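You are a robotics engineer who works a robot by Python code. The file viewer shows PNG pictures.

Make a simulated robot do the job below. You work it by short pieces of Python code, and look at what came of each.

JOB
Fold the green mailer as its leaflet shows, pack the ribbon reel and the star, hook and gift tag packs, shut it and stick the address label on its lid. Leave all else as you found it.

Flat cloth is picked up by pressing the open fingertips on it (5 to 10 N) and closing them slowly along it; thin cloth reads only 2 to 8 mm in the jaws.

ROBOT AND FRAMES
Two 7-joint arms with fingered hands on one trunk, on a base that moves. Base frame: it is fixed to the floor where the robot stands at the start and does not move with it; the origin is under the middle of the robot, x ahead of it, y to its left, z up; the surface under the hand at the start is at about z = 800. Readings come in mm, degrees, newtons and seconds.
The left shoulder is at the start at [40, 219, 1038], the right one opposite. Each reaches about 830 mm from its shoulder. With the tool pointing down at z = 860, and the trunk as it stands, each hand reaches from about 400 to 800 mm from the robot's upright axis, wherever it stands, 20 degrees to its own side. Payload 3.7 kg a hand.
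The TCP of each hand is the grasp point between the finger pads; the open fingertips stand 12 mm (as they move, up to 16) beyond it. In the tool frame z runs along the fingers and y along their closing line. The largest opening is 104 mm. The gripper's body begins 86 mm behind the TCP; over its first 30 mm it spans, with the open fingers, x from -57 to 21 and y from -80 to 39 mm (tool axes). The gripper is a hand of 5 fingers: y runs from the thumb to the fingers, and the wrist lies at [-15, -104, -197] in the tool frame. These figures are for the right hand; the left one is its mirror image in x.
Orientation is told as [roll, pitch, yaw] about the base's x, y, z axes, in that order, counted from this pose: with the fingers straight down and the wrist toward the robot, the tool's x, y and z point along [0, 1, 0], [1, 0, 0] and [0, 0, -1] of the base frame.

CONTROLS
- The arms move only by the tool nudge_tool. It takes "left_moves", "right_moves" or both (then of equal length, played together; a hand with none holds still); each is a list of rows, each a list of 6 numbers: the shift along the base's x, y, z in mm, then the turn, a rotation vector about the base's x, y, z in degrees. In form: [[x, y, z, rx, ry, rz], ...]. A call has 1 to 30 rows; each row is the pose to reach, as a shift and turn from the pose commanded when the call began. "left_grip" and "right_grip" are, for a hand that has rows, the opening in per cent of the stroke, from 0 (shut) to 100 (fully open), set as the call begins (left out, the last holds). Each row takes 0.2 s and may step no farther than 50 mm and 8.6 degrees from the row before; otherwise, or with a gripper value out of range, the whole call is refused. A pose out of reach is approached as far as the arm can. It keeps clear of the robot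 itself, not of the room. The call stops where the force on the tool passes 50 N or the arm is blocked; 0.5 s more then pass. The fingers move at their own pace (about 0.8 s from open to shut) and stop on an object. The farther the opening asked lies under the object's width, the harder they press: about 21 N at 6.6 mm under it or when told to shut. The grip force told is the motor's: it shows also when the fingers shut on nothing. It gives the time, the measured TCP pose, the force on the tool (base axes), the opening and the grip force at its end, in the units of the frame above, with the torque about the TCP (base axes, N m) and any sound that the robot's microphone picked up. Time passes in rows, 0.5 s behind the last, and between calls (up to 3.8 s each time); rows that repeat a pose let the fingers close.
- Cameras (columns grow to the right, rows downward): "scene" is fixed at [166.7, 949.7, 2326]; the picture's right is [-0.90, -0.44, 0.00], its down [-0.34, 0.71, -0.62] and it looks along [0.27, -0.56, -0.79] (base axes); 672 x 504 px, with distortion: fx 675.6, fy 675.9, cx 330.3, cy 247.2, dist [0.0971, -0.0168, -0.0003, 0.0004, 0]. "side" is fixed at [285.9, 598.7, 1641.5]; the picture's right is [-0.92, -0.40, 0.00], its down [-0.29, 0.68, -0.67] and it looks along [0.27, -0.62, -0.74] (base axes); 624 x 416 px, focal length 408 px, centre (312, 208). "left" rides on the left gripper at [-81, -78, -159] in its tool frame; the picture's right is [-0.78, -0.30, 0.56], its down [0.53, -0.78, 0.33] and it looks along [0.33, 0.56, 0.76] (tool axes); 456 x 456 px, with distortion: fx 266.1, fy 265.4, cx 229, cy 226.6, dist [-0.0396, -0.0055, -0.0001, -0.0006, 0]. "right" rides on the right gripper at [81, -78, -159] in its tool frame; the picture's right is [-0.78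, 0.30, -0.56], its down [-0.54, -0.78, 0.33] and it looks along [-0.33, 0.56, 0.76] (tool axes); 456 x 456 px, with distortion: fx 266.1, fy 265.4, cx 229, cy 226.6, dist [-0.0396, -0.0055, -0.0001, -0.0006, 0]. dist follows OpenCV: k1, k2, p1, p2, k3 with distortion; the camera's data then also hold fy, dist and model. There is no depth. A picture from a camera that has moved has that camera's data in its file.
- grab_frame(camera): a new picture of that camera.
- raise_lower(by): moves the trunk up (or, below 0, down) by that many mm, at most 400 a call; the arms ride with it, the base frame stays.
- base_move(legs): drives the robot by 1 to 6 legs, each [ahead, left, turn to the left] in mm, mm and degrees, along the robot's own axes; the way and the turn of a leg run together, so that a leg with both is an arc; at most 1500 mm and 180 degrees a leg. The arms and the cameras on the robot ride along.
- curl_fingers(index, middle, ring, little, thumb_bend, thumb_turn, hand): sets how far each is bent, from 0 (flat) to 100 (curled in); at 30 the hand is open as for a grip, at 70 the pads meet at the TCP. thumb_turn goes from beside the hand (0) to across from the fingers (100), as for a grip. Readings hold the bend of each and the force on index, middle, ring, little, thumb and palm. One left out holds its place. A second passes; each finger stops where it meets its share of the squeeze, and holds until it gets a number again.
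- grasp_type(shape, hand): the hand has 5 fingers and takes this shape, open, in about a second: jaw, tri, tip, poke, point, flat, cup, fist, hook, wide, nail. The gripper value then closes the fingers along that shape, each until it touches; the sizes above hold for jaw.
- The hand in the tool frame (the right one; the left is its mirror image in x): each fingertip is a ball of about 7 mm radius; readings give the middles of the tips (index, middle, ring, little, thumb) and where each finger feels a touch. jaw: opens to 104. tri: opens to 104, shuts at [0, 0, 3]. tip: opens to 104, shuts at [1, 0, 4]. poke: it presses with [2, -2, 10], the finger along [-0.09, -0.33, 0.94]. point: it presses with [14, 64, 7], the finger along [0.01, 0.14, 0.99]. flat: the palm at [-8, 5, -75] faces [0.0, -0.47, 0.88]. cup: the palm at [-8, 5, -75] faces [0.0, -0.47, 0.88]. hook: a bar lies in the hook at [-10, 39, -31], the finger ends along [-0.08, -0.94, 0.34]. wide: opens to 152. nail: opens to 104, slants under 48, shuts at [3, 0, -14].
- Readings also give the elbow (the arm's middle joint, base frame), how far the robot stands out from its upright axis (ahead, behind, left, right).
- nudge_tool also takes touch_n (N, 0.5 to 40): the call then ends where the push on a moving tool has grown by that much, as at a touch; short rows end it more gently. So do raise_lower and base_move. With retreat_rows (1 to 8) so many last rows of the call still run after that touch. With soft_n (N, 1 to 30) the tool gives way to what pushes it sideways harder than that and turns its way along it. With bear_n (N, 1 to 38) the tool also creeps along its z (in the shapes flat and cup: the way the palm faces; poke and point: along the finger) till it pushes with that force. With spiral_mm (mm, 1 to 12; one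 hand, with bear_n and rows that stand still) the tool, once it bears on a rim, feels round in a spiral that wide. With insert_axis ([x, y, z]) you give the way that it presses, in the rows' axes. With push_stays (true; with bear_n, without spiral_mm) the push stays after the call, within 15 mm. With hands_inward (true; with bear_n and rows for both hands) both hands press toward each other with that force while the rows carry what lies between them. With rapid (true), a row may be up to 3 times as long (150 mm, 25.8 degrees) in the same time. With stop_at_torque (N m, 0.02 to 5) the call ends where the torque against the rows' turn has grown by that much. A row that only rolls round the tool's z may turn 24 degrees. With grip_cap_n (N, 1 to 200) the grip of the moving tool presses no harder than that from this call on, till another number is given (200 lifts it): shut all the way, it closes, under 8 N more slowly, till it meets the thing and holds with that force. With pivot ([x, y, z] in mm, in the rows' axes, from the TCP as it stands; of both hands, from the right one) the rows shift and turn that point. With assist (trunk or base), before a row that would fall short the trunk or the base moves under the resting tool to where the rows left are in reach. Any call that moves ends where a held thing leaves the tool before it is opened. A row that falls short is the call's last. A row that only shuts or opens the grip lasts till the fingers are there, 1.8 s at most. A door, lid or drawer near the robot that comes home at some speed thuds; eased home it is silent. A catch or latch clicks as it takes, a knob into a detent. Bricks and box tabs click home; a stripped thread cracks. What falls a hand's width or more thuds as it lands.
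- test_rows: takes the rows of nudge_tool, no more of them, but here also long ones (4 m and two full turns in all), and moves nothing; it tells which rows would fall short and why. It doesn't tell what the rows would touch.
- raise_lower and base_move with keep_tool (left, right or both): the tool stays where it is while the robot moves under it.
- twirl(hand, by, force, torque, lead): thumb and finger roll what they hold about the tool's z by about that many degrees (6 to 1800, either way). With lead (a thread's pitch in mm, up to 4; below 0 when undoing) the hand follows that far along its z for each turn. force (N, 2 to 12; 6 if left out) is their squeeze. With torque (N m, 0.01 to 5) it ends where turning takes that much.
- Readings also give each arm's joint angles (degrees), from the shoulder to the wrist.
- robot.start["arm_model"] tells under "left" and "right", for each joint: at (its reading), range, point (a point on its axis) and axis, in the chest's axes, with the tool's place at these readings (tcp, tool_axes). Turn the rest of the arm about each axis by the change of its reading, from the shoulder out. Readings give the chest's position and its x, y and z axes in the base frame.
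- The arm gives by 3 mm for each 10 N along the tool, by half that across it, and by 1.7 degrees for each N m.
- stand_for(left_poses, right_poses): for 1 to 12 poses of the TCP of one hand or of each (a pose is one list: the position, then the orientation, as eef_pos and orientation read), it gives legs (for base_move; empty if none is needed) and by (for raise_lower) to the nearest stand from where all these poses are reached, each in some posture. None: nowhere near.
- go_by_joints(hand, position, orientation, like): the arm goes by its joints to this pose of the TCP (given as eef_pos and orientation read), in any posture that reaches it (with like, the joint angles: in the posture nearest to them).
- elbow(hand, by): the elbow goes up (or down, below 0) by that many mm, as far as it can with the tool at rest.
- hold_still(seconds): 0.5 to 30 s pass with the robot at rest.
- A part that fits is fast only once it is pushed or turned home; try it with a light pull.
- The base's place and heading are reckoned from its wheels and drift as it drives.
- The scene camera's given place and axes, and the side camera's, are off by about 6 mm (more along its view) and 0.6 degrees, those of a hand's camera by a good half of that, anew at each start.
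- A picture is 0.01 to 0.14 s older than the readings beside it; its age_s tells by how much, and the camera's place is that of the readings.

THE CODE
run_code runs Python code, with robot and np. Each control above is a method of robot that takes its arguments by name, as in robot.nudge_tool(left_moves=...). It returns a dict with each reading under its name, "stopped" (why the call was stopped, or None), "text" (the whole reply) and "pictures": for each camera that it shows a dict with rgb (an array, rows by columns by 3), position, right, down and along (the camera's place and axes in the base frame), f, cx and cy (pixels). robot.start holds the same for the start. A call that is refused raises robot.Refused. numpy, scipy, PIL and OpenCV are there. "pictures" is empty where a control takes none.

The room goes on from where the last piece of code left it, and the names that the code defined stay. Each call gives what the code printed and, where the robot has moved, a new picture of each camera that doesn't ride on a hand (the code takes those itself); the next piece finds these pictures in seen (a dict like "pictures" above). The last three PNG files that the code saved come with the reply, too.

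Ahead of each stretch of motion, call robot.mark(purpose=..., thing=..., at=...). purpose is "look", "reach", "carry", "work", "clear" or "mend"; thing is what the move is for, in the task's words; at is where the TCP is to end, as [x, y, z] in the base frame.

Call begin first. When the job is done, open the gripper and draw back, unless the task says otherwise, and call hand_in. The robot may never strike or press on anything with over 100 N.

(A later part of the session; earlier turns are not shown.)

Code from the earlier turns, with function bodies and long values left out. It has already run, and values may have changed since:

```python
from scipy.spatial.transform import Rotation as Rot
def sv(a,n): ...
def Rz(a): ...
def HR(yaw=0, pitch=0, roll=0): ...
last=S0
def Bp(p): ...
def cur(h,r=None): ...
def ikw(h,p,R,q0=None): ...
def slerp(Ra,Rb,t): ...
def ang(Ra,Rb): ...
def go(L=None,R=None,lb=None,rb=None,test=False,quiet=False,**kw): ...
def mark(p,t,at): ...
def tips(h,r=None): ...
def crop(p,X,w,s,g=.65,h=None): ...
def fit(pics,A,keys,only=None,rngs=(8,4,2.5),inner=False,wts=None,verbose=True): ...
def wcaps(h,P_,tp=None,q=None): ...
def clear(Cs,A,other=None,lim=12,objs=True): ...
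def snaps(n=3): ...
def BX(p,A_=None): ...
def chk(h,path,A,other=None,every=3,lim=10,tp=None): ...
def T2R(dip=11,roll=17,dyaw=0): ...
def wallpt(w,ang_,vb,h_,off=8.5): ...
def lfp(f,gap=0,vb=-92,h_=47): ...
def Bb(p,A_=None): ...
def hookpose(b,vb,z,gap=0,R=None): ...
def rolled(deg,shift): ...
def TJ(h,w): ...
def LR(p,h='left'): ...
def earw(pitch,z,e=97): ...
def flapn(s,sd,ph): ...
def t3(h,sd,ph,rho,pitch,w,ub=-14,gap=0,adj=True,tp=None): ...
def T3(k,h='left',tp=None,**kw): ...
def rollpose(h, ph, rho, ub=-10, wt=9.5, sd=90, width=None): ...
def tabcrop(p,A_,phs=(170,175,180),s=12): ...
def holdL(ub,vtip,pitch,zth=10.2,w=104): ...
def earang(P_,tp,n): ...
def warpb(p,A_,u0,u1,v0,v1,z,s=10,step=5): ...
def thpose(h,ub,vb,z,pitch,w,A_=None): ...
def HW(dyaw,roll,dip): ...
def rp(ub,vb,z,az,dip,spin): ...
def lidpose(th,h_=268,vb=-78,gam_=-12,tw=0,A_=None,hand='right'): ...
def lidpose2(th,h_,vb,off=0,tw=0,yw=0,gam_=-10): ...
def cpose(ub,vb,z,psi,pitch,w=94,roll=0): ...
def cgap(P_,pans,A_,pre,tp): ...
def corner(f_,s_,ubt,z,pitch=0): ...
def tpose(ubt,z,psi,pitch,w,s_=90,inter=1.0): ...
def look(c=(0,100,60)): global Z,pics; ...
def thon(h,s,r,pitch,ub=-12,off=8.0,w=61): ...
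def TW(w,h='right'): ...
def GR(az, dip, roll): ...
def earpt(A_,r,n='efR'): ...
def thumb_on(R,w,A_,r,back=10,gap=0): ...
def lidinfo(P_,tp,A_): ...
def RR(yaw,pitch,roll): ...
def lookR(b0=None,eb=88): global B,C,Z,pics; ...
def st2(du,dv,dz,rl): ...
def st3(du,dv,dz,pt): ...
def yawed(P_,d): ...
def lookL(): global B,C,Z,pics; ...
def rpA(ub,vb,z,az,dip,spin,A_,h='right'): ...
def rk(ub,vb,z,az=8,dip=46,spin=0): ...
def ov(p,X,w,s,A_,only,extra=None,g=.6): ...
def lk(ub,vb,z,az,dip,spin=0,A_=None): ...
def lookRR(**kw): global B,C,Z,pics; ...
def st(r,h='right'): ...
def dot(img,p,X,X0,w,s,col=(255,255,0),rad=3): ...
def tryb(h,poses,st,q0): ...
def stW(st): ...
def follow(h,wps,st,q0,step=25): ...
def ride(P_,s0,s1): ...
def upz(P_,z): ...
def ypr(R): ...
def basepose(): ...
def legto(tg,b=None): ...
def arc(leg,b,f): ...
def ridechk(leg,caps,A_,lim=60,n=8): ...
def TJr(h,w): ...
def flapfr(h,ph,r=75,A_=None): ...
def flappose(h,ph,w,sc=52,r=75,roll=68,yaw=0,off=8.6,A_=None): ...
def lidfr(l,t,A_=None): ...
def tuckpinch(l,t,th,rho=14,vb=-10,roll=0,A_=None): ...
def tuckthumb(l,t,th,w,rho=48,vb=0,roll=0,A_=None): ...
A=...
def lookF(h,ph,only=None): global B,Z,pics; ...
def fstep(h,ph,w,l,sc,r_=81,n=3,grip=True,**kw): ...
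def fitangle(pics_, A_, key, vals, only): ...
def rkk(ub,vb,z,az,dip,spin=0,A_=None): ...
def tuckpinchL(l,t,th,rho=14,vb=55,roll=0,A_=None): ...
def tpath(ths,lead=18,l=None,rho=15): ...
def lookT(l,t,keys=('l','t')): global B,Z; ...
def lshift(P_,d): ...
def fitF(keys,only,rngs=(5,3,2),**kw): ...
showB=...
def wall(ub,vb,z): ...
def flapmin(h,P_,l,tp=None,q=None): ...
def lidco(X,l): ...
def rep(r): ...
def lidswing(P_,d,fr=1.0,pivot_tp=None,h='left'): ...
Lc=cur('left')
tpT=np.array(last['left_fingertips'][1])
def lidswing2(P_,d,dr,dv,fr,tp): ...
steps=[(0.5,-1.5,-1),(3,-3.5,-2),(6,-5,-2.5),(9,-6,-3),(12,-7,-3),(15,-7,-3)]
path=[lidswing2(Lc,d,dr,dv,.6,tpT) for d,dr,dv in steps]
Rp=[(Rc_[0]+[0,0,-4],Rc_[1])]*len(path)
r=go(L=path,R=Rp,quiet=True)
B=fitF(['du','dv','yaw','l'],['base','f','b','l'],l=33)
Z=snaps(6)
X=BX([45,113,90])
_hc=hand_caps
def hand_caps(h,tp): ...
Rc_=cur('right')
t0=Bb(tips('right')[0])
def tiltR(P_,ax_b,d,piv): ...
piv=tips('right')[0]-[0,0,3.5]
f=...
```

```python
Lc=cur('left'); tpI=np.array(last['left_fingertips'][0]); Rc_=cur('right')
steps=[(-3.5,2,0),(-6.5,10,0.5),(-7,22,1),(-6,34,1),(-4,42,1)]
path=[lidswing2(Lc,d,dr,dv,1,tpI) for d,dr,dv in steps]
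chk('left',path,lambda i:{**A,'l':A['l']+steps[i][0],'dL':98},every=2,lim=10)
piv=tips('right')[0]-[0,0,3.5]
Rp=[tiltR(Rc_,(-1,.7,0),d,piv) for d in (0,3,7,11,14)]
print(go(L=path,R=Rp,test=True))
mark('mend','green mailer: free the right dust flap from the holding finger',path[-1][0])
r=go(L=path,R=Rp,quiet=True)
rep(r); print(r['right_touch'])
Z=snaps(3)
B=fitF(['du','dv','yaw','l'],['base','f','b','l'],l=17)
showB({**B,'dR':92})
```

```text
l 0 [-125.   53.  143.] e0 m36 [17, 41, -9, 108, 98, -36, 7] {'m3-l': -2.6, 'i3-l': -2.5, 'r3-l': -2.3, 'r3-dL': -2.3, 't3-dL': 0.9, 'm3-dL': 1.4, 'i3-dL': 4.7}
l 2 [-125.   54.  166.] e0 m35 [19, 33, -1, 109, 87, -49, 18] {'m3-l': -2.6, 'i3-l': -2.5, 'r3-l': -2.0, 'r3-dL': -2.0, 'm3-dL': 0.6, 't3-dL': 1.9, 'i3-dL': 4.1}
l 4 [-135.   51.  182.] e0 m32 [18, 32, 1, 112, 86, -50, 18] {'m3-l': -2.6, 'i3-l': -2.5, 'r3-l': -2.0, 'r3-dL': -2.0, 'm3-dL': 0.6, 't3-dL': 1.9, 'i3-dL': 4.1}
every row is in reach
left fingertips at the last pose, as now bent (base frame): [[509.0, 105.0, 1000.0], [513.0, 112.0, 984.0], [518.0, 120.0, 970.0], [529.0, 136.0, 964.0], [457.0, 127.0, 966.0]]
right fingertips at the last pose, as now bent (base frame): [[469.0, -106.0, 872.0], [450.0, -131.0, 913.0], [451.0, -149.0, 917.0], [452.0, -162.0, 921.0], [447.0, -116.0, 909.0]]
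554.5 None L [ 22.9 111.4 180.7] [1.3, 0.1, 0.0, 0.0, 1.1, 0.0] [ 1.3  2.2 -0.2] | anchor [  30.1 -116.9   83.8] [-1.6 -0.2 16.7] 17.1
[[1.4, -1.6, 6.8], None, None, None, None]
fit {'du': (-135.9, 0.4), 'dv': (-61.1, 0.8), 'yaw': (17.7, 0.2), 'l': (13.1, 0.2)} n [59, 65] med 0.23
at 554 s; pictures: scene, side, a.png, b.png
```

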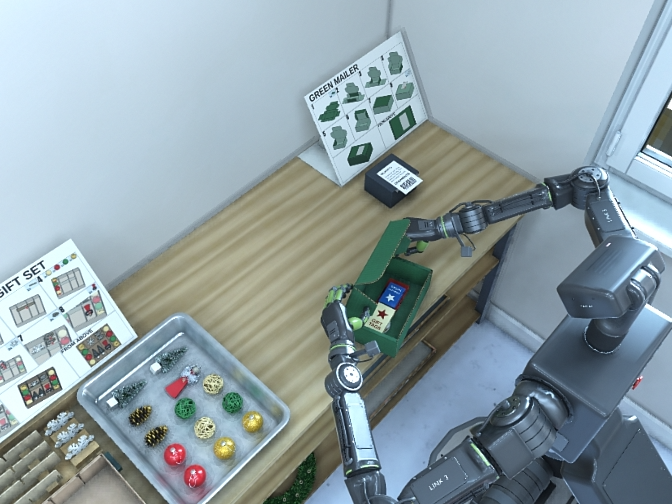

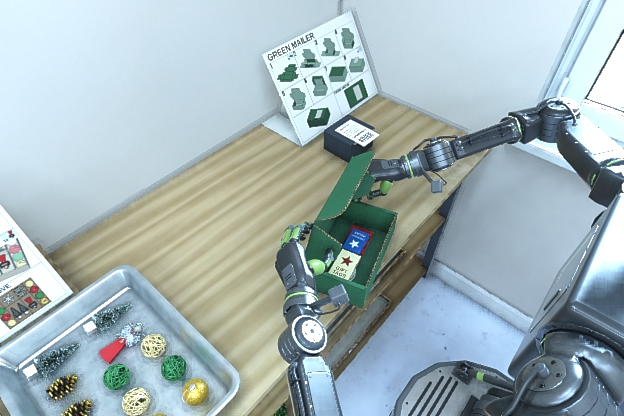

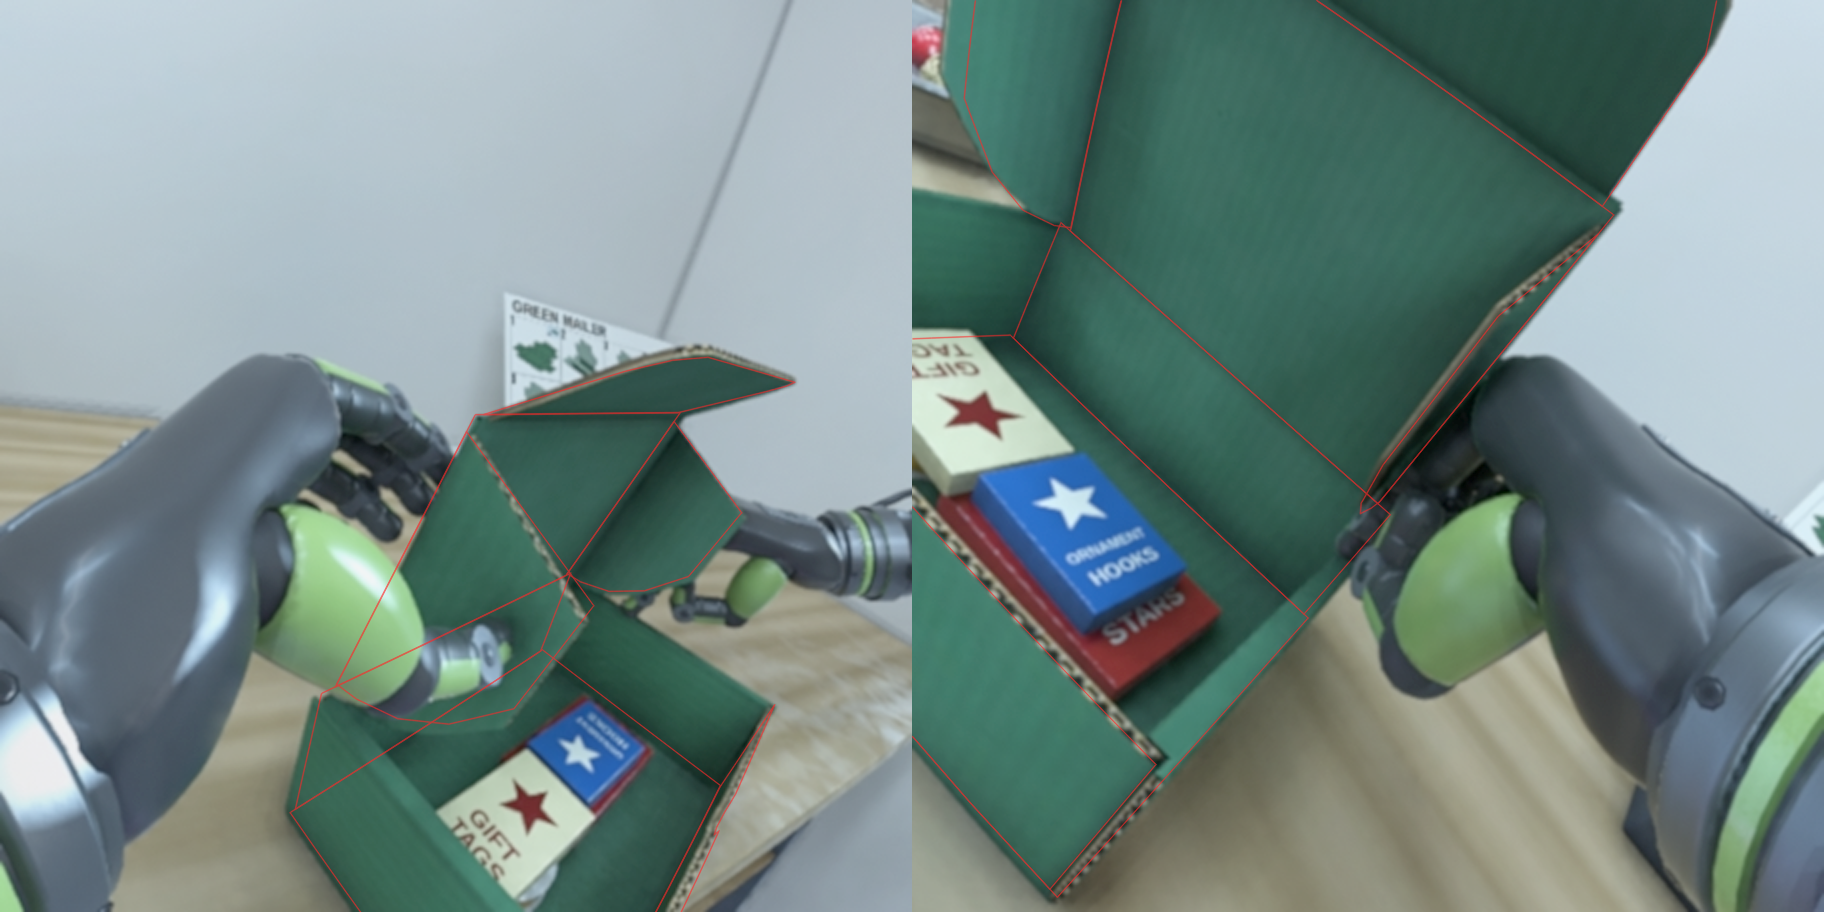

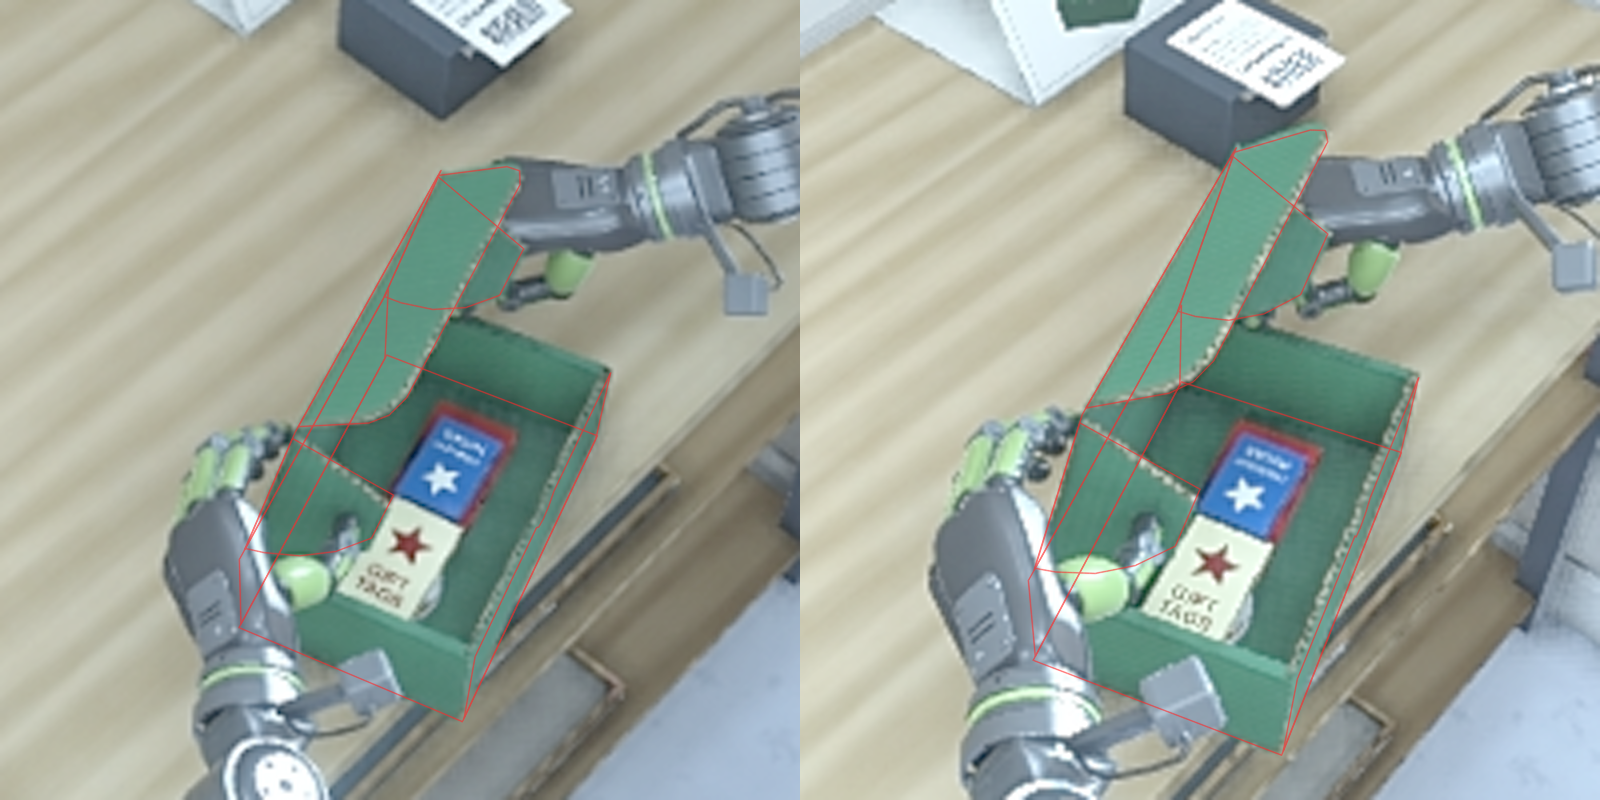

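```python
A.update({k:B[k] for k in('du','dv','yaw','l')}); A['dL']=95; A['dR']=91
Bl=fit([Z['left'],Z['right']],A,['du','dv','yaw','l','dL','dR'],rngs=(5,3,2),only=['base','f','b','l','dL','dR'])
print('anchor',Bb(tips('right')[0]).round(1),'left',lidco(np.array(tips('left')),A['l']).round(1).tolist())
Lc=cur('left'); tpI=np.array(last['left_fingertips'][0])
steps=[(0.3,-5,-1),(3,-9,-1.5),(6,-12,-2),(9,-14.5,-2),(12,-16.5,-2),(15,-18,-2),(18,-19.5,-2)]
path=[lidswing2(Lc,d,dr,dv,.6,tpI) for d,dr,dv in steps]
chk('left',path,lambda i:{**A,'l':A['l']+steps[i][0],'dL':96},every=2,lim=10)
for (d,_,_),P_ in zip(steps,path): print(lidco(np.array(last['left_fingertips'])@P_[1].T+P_[0],A['l']+d).round(1).tolist())
print(clear(wcaps('right',cur('right'),q=last['right_joint angles']),{**A,'dR':90,'l':32},lim=6))
```

```text
fit {'du': (-142.7, 0.5), 'dv': (-66.8, 0.6), 'yaw': (18.3, 0.4), 'l': (11.2, 0.7), 'dL': (88.2, 1.4), 'dR': (87.5, 0.6)} n [33, 24] med 0.33
anchor [  28.6 -118.2   83.8] left [[120.5, 95.7, 6.6], [106.0, 100.4, 11.9], [91.8, 109.3, 13.5], [83.2, 124.4, 23.0], [97.5, 116.3, -49.4]]
l 0 [-136.   51.  176.] e0 m32 [20, 49, -14, 112, 98, -31, 15] {'i3-l': -1.6, 't3-dL': 2.1, 'm3-l': 3.7, 'r3-l': 5.2, 'r3-dL': 5.3, 'i3-dL': 7.0, 'm3-dL': 7.7}
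l 2 [-143.   48.  165.] e0 m31 [14, 33, 0, 113, 89, -45, 11] {'i3-l': -1.6, 't3-dL': 1.2, 'm3-l': 3.1, 'r3-l': 4.1, 'r3-dL': 4.4, 'i3-dL': 7.8, 'm3-dL': 8.0}
l 4 [-151.   46.  156.] e0 m30 [12, 28, 3, 114, 88, -48, 4] {'i3-l': -1.6, 't3-dL': 1.3, 'm3-l': 2.5, 'r3-l': 2.8, 'r3-dL': 3.2, 'm3-dL': 7.6, 'i3-dL': 7.9}
l 6 [-158.   43.  148.] e0 m29 [9, 26, 5, 115, 89, -48, -2] {'i3-l': -1.6, 't3-dL': 1.3, 'r3-l': 1.6, 'm3-l': 1.8, 'r3-dL': 2.0, 'm3-dL': 7.2, 'i3-dL': 8.0}
[[115.5, 94.7, 6.6], [101.0, 99.4, 11.9], [86.8, 108.3, 13.4], [78.1, 123.4, 23.0], [92.6, 115.3, -49.5]]
[[111.5, 94.2, 6.6], [96.9, 98.9, 11.6], [82.7, 107.8, 12.9], [73.8, 122.9, 22.2], [89.6, 114.8, -49.9]]
[[108.5, 93.7, 6.6], [93.8, 98.4, 11.3], [79.6, 107.3, 12.3], [70.5, 122.4, 21.5], [87.8, 114.3, -50.3]]
[[106.0, 93.7, 6.6], [91.2, 98.4, 11.0], [77.0, 107.3, 11.7], [67.7, 122.4, 20.7], [86.5, 114.3, -50.7]]
[[104.0, 93.7, 6.6], [89.1, 98.4, 10.7], [74.9, 107.3, 11.0], [65.4, 122.4, 19.8], [85.7, 114.3, -51.1]]
[[102.5, 93.7, 6.6], [87.6, 98.4, 10.4], [73.3, 107.3, 10.4], [63.7, 122.4, 19.0], [85.4, 114.3, -51.5]]
[[101.0, 93.7, 6.6], [86.0, 98.4, 10.0], [71.7, 107.3, 9.8], [61.9, 122.4, 18.2], [85.2, 114.3, -51.9]]
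{'i3-pR': -2.8, 'palm-dR': -2.0, 'i3-iR': -1.7, 'i3-sR': -1.4, 'i2-dR': -0.6, 'i1-dR': -0.5, 'i3-dR': -0.2}
at 554 s; pictures: none, as the robot has not moved
```

```python
A.update(du=-141.0,dv=-65.3,yaw=17.9,l=12.3)
steps=[(0.3,-5,-3.5),(3,-9,-5),(6,-12,-5.5),(9,-14.5,-5.5),(12,-16.5,-5.5),(15,-18,-5.5)]
path=[lidswing2(Lc,d,dr,dv,.6,tpI) for d,dr,dv in steps]
mark('work','green mailer: swing the lid down with both dust flaps inside',lidswing2(Lc,45,-20,-5,.6,tpI)[0])
r=go(L=path,quiet=True,touch_n=5)
rep(r); print(r['right_touch'],r['left_touch'])
Z=snaps(3)
B=fitF(['du','dv','yaw','l'],['base','f','b','l'],l=24)
showB({**B,'dR':91})
```

```text
556.5 None L [ 20.5 103.  153.3] [2.9, 0.4, 0.0, 0.0, 1.5, 0.0] [0.6 2.1 2.9] | anchor [  30.4 -115.4   82.6] [-5.3 -3.6 15.6] 16.4
[[1.2, 0.7, 7.9], None, None, None, None] [[-8.4, 30.1, 4.7], [9.4, 24.6, 4.9], None, None, [-2.4, -31.4, 10.8]]
fit {'du': (-136.8, 0.4), 'dv': (-60.4, 0.7), 'yaw': (17.7, 0.2), 'l': (25.3, 0.3)} n [70, 82] med 0.44
at 556 s; pictures: scene, side, a.png, b.png
```

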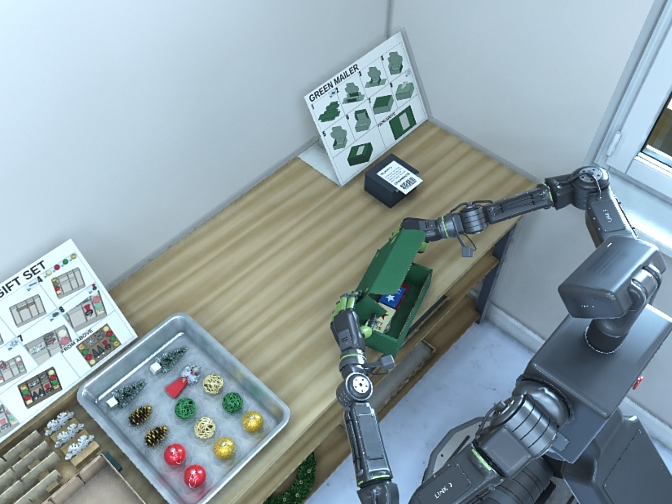

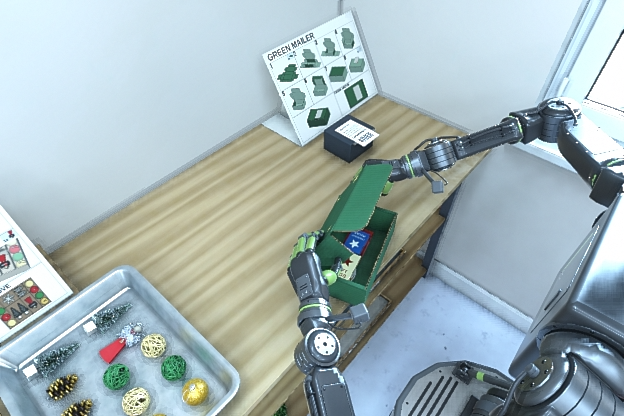

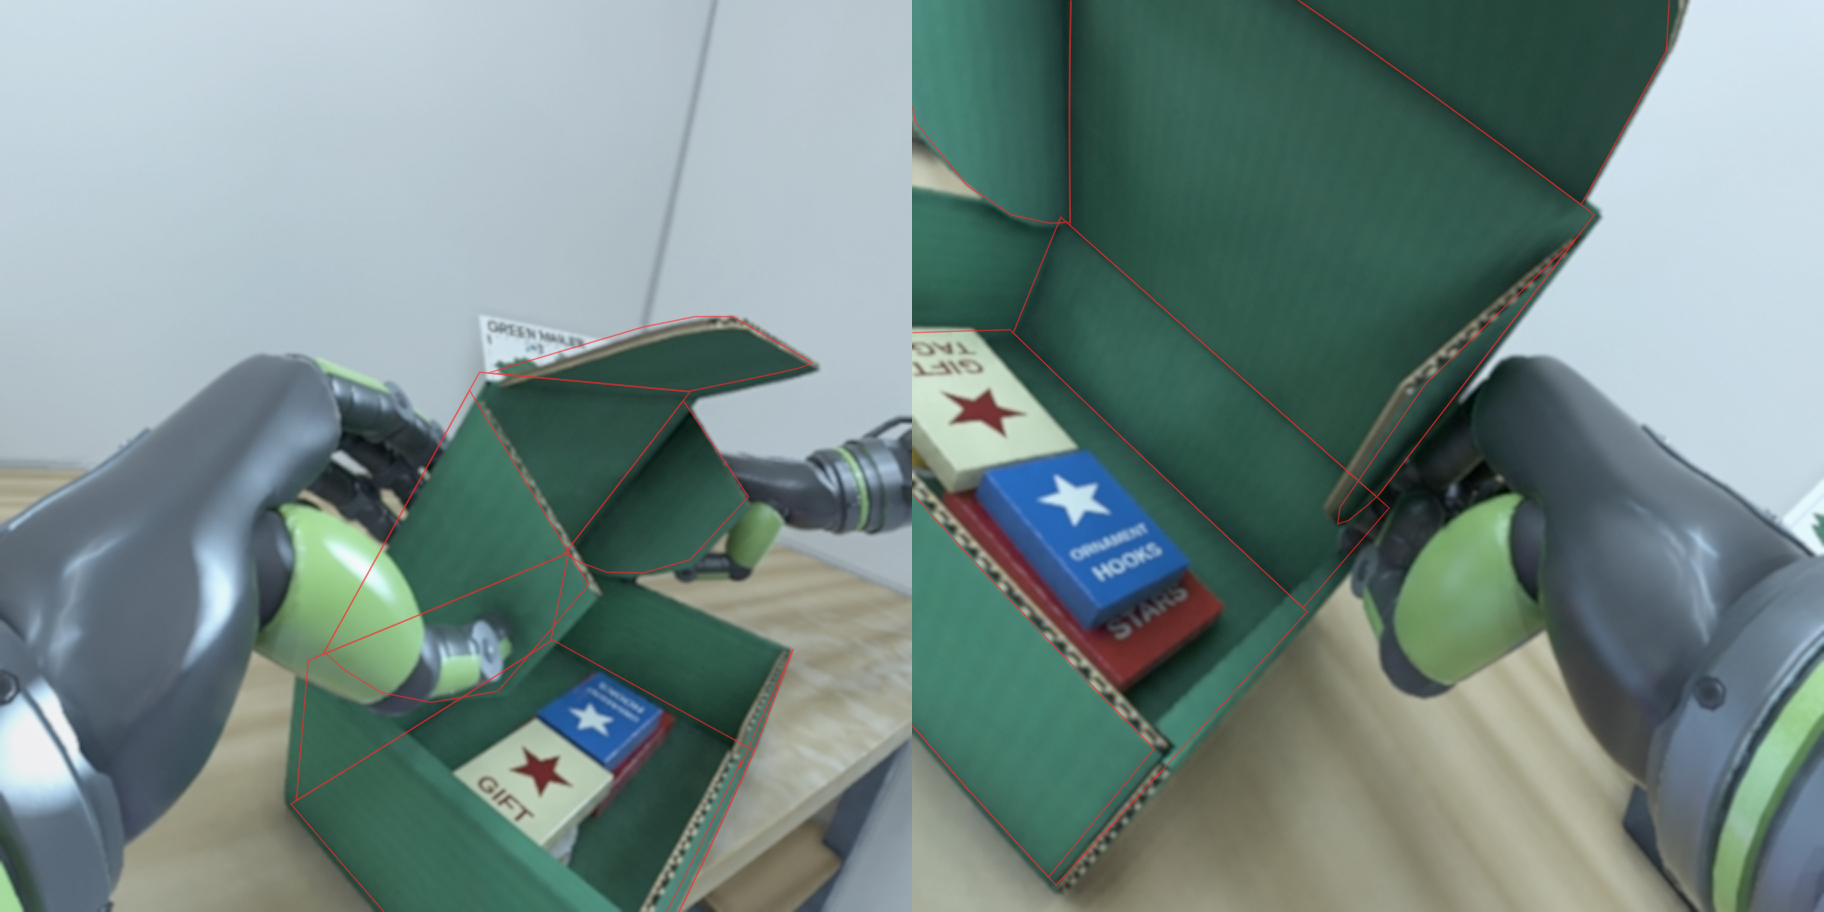

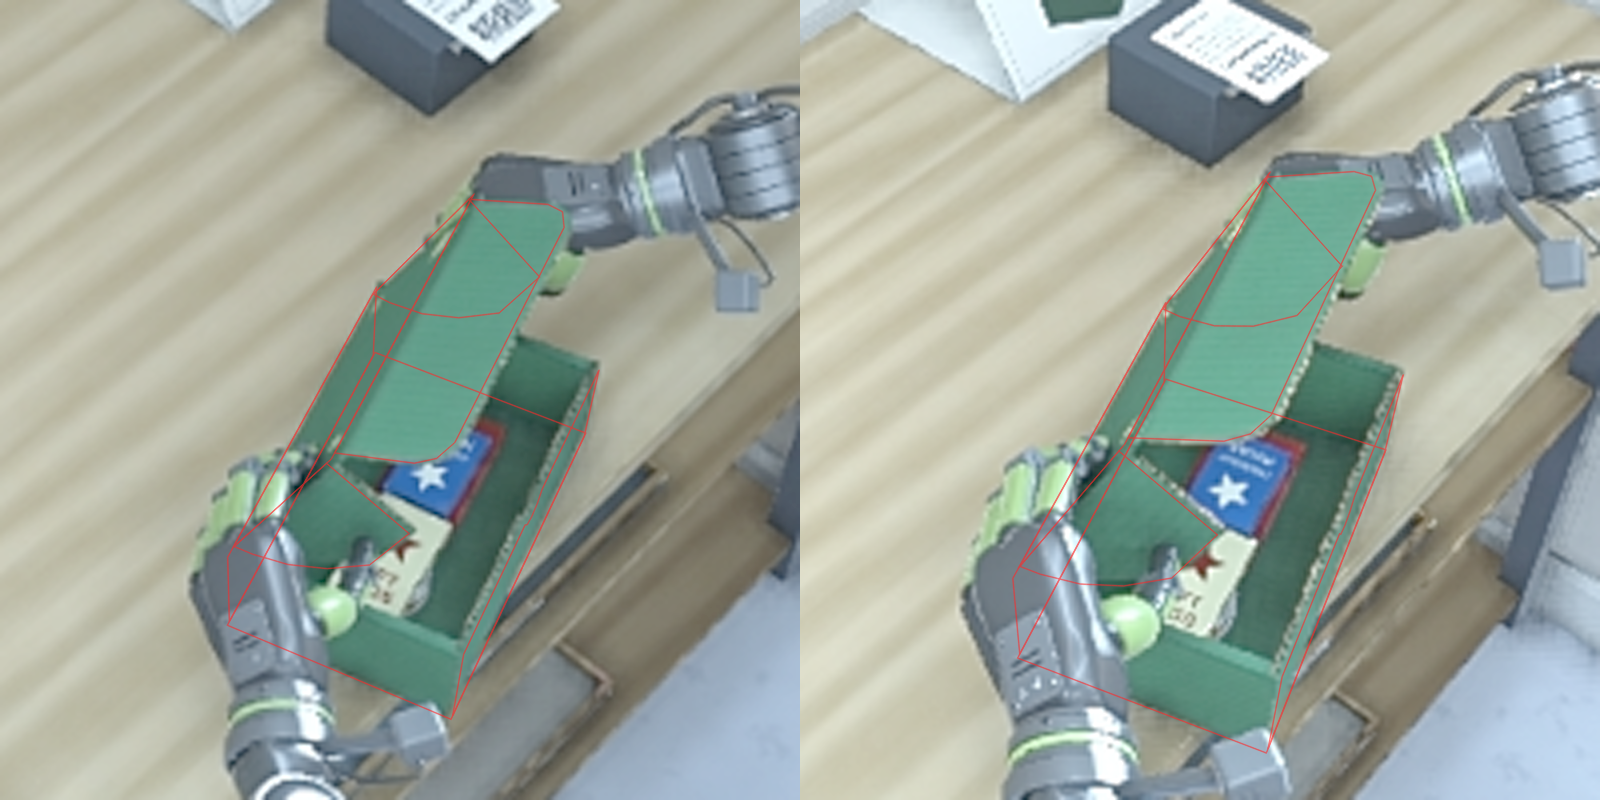

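```python
A.update(du=-141.3,dv=-64.8,yaw=17.8,l=25.3,dR=93,dL=97)
Lc=cur('left'); tpI=np.array(last['left_fingertips'][0]); Rc_=cur('right')
print(lidco(np.array(tips('left')),A['l']).round(1).tolist())
steps=[(3,-2,0),(6.5,-4,0),(10,-5.5,0),(13.5,-7,0),(17,-8,0)]
path=[lidswing2(Lc,d,dr,dv,.7,tpI) for d,dr,dv in steps]
chk('left',path,lambda i:{**A,'l':A['l']+steps[i][0],'dL':96},every=2,lim=10)
piv=tips('right')[0]-[0,0,3.5]
Rp=[lshift(tiltR(Rc_,(1,-.3,0),d,piv),(-1.5*s,-1.2*s,0)) for d,s in ((0,.5),(2,1),(4.5,1),(7,1),(8,1))]
print(clear(wcaps('right',Rp[-1]),{**A,'dR':90,'l':42},lim=6),clear(wcaps('right',Rp[-1]),{**A,'dR':90,'l':60},lim=6))
tt=go(L=path,R=Rp,test=True); print(tt[:60])
if tt.startswith('every row'):
    r=go(L=path,R=Rp,quiet=True,touch_n=7)
    rep(r); print(r['right_touch'],r['left_touch'])
    Z=snaps(3)
    B=fitF(['du','dv','yaw','l'],['base','f','b','l'],l=41)
    showB({**B,'dR':91})
```

```text
[[103.7, 87.3, 5.4], [88.1, 93.5, 6.3], [72.5, 101.9, 6.8], [64.9, 116.9, 17.3], [85.4, 108.8, -53.2]]
l 0 [-156.   38.  149.] e0 m29 [10, 38, -6, 115, 97, -34, -3] {'t3-dL': -4.0, 'i3-l': -2.8, 'm3-l': -2.1, 'r3-l': -1.9, 'r3-dL': 2.1, 'i2-l': 6.5, 'i2-dL': 9.1}
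l 2 [-163.   36.  138.] e0 m29 [7, 24, 4, 115, 92, -46, -11] {'t3-dL': -4.0, 'r3-l': -3.0, 'i3-l': -2.8, 'm3-l': -2.7, 'r3-dL': 1.4, 'i2-l': 6.8, 'l3-l': 8.5}
l 4 [-169.   34.  128.] e0 m29 [5, 20, 6, 115, 94, -48, -21] {'r3-l': -4.2, 't3-dL': -3.9, 'm3-l': -3.3, 'i3-l': -2.8, 'r3-dL': 0.9, 'i2-l': 7.1, 'l3-l': 7.2}
{'i3-pR': -4.0, 'i3-iR': -2.9, 'i3-sR': -1.9, 'i3-dR': -0.8, 'i3-ebR': 1.1, 'i2-dR': 1.7, 'i1-dR': 5.6} {'i3-pR': -4.0, 'i3-iR': -2.9, 'i3-sR': -1.9, 'i3-dR': -0.8, 'i3-ebR': 1.1, 'i2-dR': 1.7, 'i2-l': 4.3}
every row is in reach
left fingertips at the last pose, as n
558.2 None L [  4.7 102.5 128.2] [1.6, 0.3, 0.3, 0.1, 1.2, 0.1] [0.8 1.1 2.7] | anchor [  29.9 -118.    83.6] [-3.6 -1.5 14.3] 14.5
[[0.7, 1.8, 6.5], None, None, None, None] [[-6.4, 28.2, 5.9], [9.3, 24.9, 5.0], None, None, [-3.0, -31.9, 11.0]]
fit {'du': (-137.0, 0.3), 'dv': (-60.7, 0.8), 'yaw': (17.8, 0.2), 'l': (42.1, 0.8)} n [73, 85] med 0.25
at 558 s; pictures: scene, side, a.png, b.png
```

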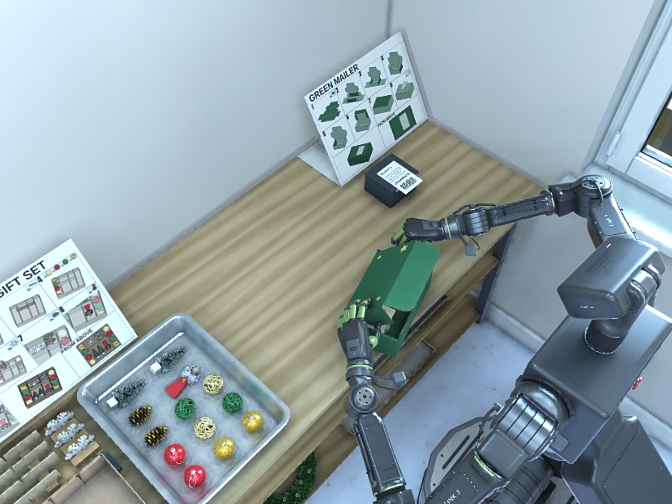

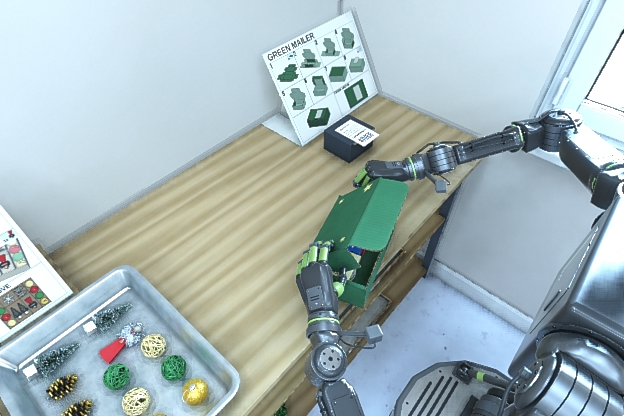

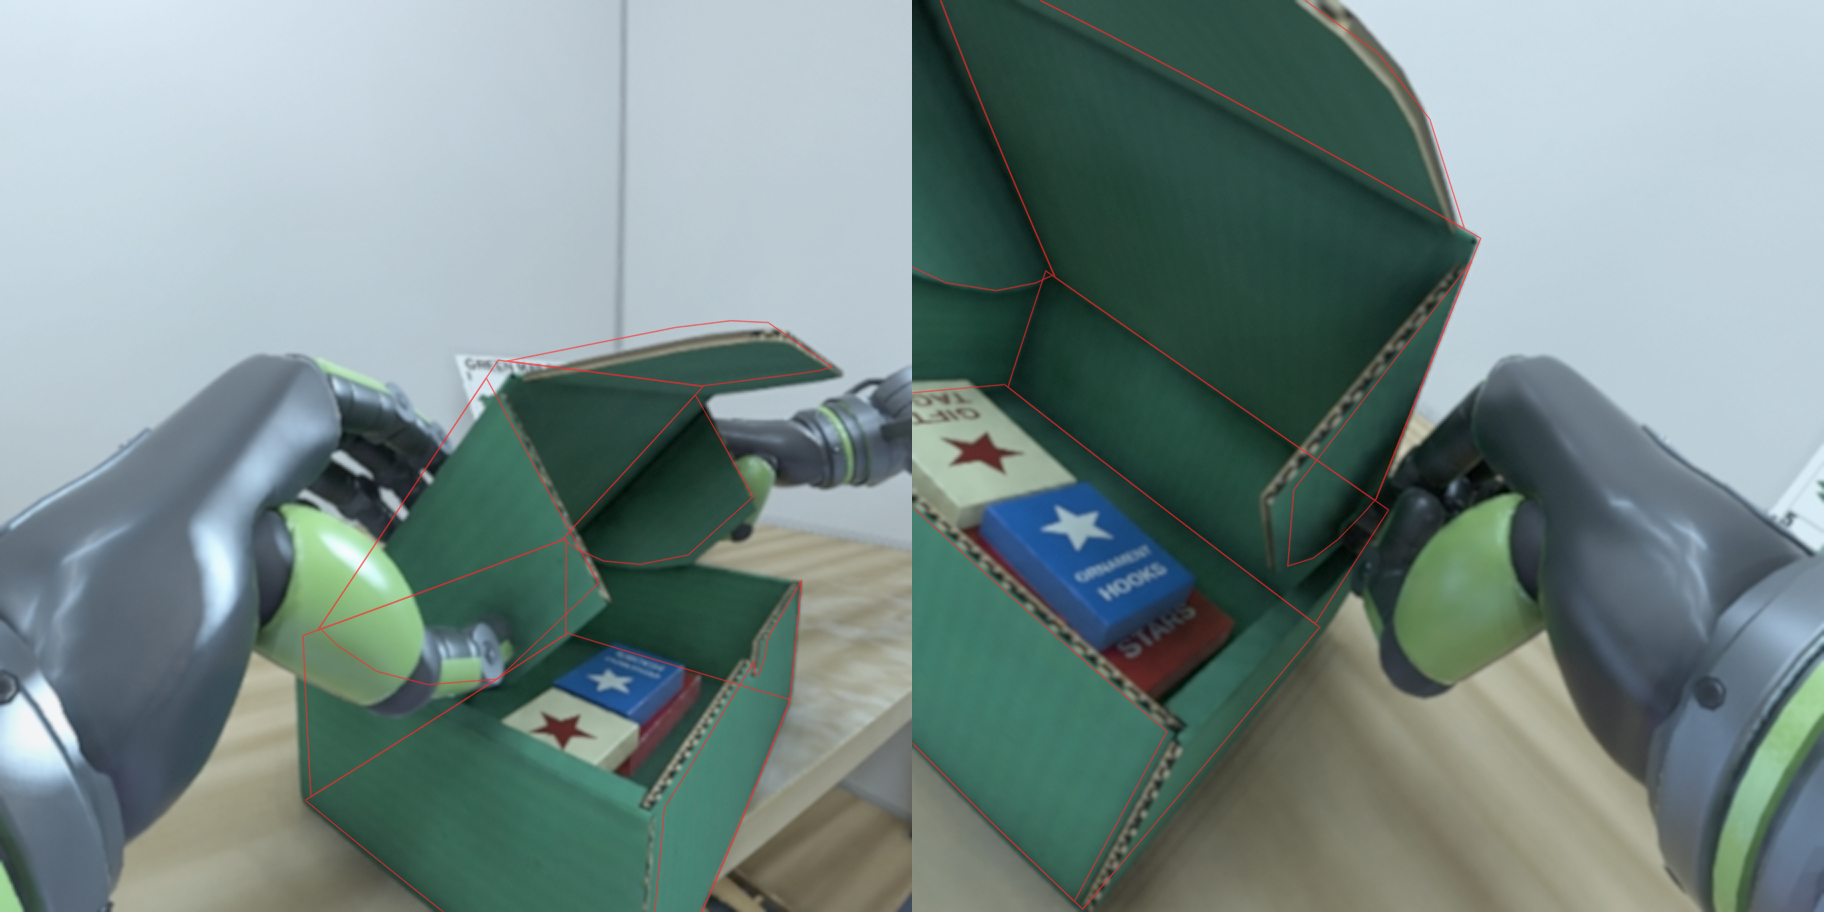

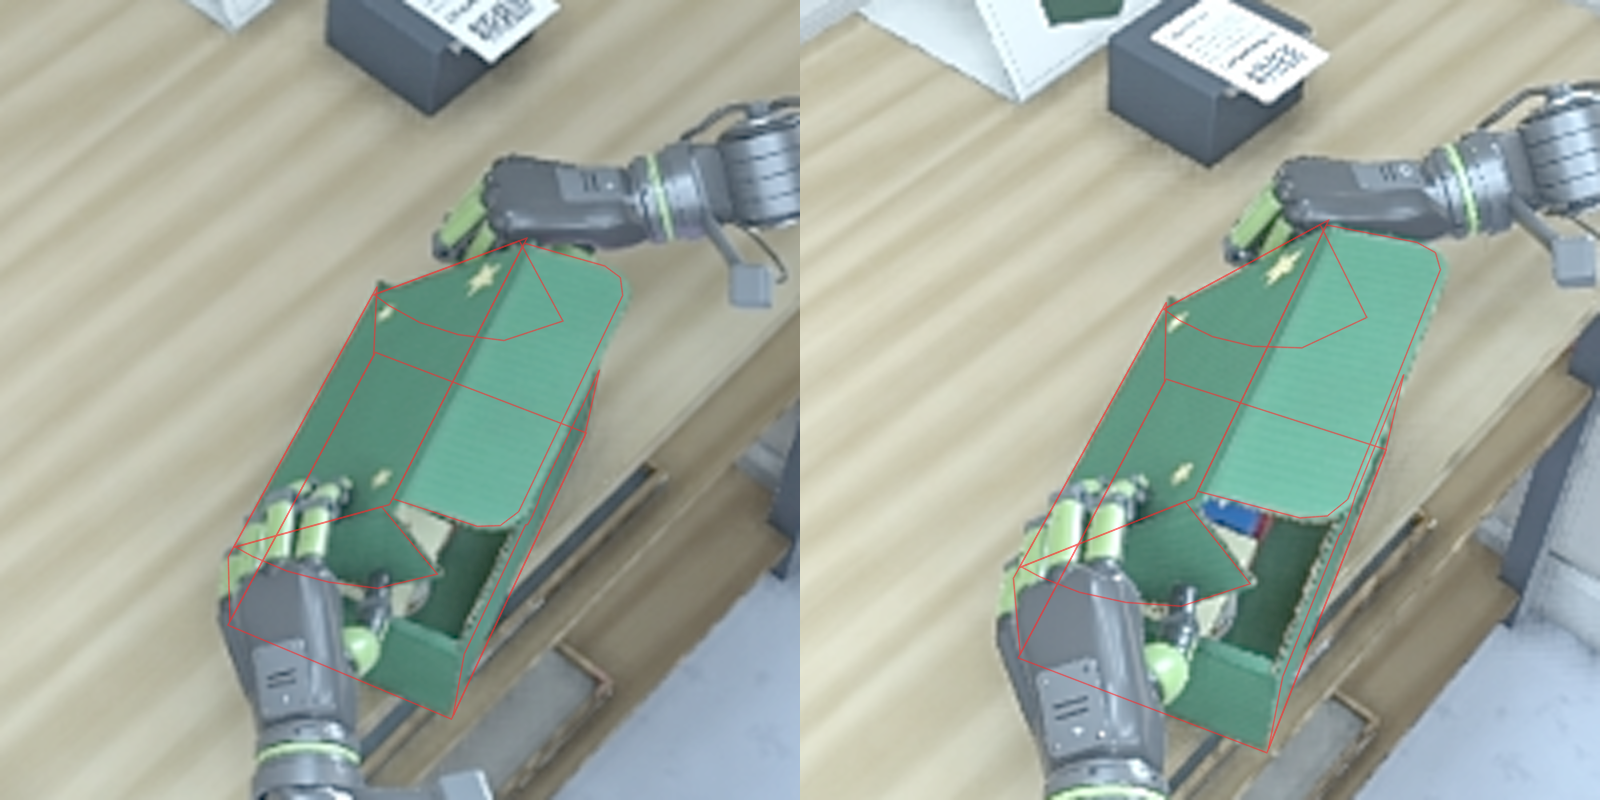

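```python
A.update(l=42.1,dR=96,dL=99)
Bl=fit([Z['left'],Z['right']],A,['du','dv','yaw','l','t','dL','dR'],rngs=(6,3,2),only=['base','f','l','t','dL','dR'])
Bl2=fit([Z['right']],{**A,'dv':-67},['du','dv','yaw','l','dR'],rngs=(6,3,2),only=['base','f','l','dR'])
Lc=cur('left'); print(ypr(Rz(-A['yaw'])@Lc[1]), lidco(np.array(tips('left')),A['l']).round(1).tolist(), [Bb(t).round(1).tolist() for t in tips('left')])
def onlid(R,l,r,v,tp,pen=1.5):
    H,K,ev,el,nl,et,nt=lidfr(l,A['t']); p=H+r*el+v*ev+8.2*nl-R@tp[0]
    c=lidco(tp[:4]@R.T+p,l); gap=np.sqrt(np.maximum(0,8.2**2-np.maximum(0,c[:,1]-110)**2)); ok=c[:,1]<118
    return (p+nl*(np.max((gap-c[:,2])[ok])-pen),R)
tpL=TJr('left',48)
for mid in ((-25,-22,-45),(-35,-20,-35),(-40,-10,-40)):
    Rm=HR(A['yaw']+mid[0],mid[1],mid[2]); print(mid,ang(Lc[1],Rm))
    n=5; ls=np.linspace(42.1,65,n+1)[1:]
    path=[onlid(slerp(Lc[1],Rm,(i+1)/n),ls[i],96+2*i,88+1.5*(i+1),tpL) for i in range(n)]
    chk('left',path,lambda i:{**A,'l':ls[i],'dL':88},every=1,lim=8,tp=tpL)
```

```text
fit {'du': (-140.5, 0.2), 'dv': (-65.5, 0.2), 'yaw': (17.3, 0.2), 'l': (44.6, 0.2), 't': (41.3, 0.5), 'dL': (99.0, 9.0), 'dR': (84.7, 9.0)} n [58, 23] med 0.09
fit {'du': (-140.2, 0.6), 'dv': (-64.1, 0.4), 'yaw': (16.6, 0.5), 'l': (42.1, 0.3), 'dR': (73.9, 0.5)} n [29] med 0.05
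[-24.  47. -55.] [[95.8, 87.5, 3.9], [79.9, 93.6, 5.3], [64.6, 101.3, 6.1], [55.9, 117.0, 14.3], [81.0, 109.1, -55.2]] [[21.0, 87.5, 154.2], [32.3, 93.6, 143.0], [42.8, 101.3, 131.8], [54.8, 117.0, 130.4], [-14.4, 109.1, 104.6]]
(-25, -22, -45) 69.23688802899954
l 0 [-176.   36.  132.] e0 m24 [14, 58, -21, 120, 97, -19, 7] {'t3-dL': -4.6, 'm3-l': -1.5, 'i3-l': -1.2, 'r3-l': 0.1, 'r3-dL': 1.3, 'm3-dL': 7.9}
l 1 [-184.   37.  139.] e0 m22 [24, 64, -27, 122, 84, -30, 35] {'r3-l': -1.5, 'r3-dL': -1.5, 'm3-l': -0.2, 't3-dL': 1.2, 'i3-l': 3.7, 'm3-dL': 5.8}
l 2 [-191.   37.  145.] e0 m23 [35, 62, -29, 121, 85, -47, 47] {'r3-l': -1.2, 'r3-dL': -1.2, 'm3-l': 0.9, 'm3-dL': 4.1, 't3-dL': 5.2, 'i3-l': 7.7}
l 3 [-199.   36.  148.] e0 m26 [48, 61, -38, 118, 89, -61, 56] {'m3-l': -1.5, 'm3-dL': 0.3, 'r3-l': 0.7, 'r3-dL': 0.7, 'i3-l': 7.2}
l 4 [-204.   35.  150.] e0 m32 [63, 59, -51, 112, 97, -70, 62] {'m3-l': -1.5, 'm3-dL': -1.2, 'r3-l': 4.8, 'r3-dL': 4.8, 'i3-l': 8.0}
(-35, -20, -35) 69.2356450354799
l 0 [-176.   37.  132.] e0 m25 [15, 58, -20, 119, 98, -23, 4] {'t3-dL': -1.8, 'i3-l': -1.5, 'm3-l': -0.9, 'r3-l': 1.7, 'r3-dL': 2.6}
l 1 [-185.   39.  137.] e0 m23 [26, 62, -25, 121, 87, -37, 26] {'m3-l': -1.5, 'r3-l': -0.8, 'r3-dL': -0.8, 'i3-l': 0.6, 'm3-dL': 4.9, 't3-dL': 6.3}
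l 2 [-192.   40.  141.] e0 m25 [39, 60, -31, 119, 87, -54, 37] {'m3-l': -1.5, 'r3-l': -0.6, 'r3-dL': -0.6, 'm3-dL': 2.2, 'i3-l': 2.7}
l 3 [-199.   40.  145.] e0 m30 [57, 59, -45, 114, 92, -66, 43] {'m3-l': -1.5, 'm3-dL': -0.0, 'r3-l': 2.2, 'r3-dL': 2.2, 'i3-l': 4.0}
l 4 [-203.   40.  147.] e0 m38 [75, 56, -62, 106, 100, -75, 47] {'m3-l': -1.5, 'm3-dL': -1.3, 'i3-l': 4.4, 'r3-l': 5.8, 'r3-dL': 5.8}
(-40, -10, -40) 59.063305622300554
l 0 [-175.   37.  131.] e0 m26 [11, 49, -11, 118, 98, -31, -2] {'t3-dL': -2.3, 'i3-l': -1.5, 'm3-l': -0.6, 'r3-l': 2.2, 'r3-dL': 3.6}
l 1 [-184.   39.  134.] e0 m25 [17, 52, -13, 119, 90, -42, 15] {'m3-l': -1.5, 'r3-l': -0.4, 'r3-dL': -0.2, 'i3-l': 0.2, 'm3-dL': 5.8, 't3-dL': 6.0}
l 2 [-191.   41.  138.] e0 m26 [28, 55, -19, 118, 89, -54, 26] {'r3-l': -1.5, 'r3-dL': -1.5, 'm3-l': -1.3, 'i3-l': 2.6, 'm3-dL': 3.5}
l 3 [-198.   42.  140.] e0 m30 [42, 57, -30, 114, 93, -63, 33] {'m3-l': -1.5, 'r3-l': -0.6, 'r3-dL': -0.6, 'm3-dL': 1.2, 'i3-l': 4.0}
l 4 [-203.   42.  142.] e0 m35 [58, 57, -46, 109, 99, -70, 37] {'m3-l': -1.5, 'm3-dL': -0.6, 'r3-l': 2.1, 'r3-dL': 2.1, 'i3-l': 5.0}
at 558 s; pictures: none, as the robot has not moved
```

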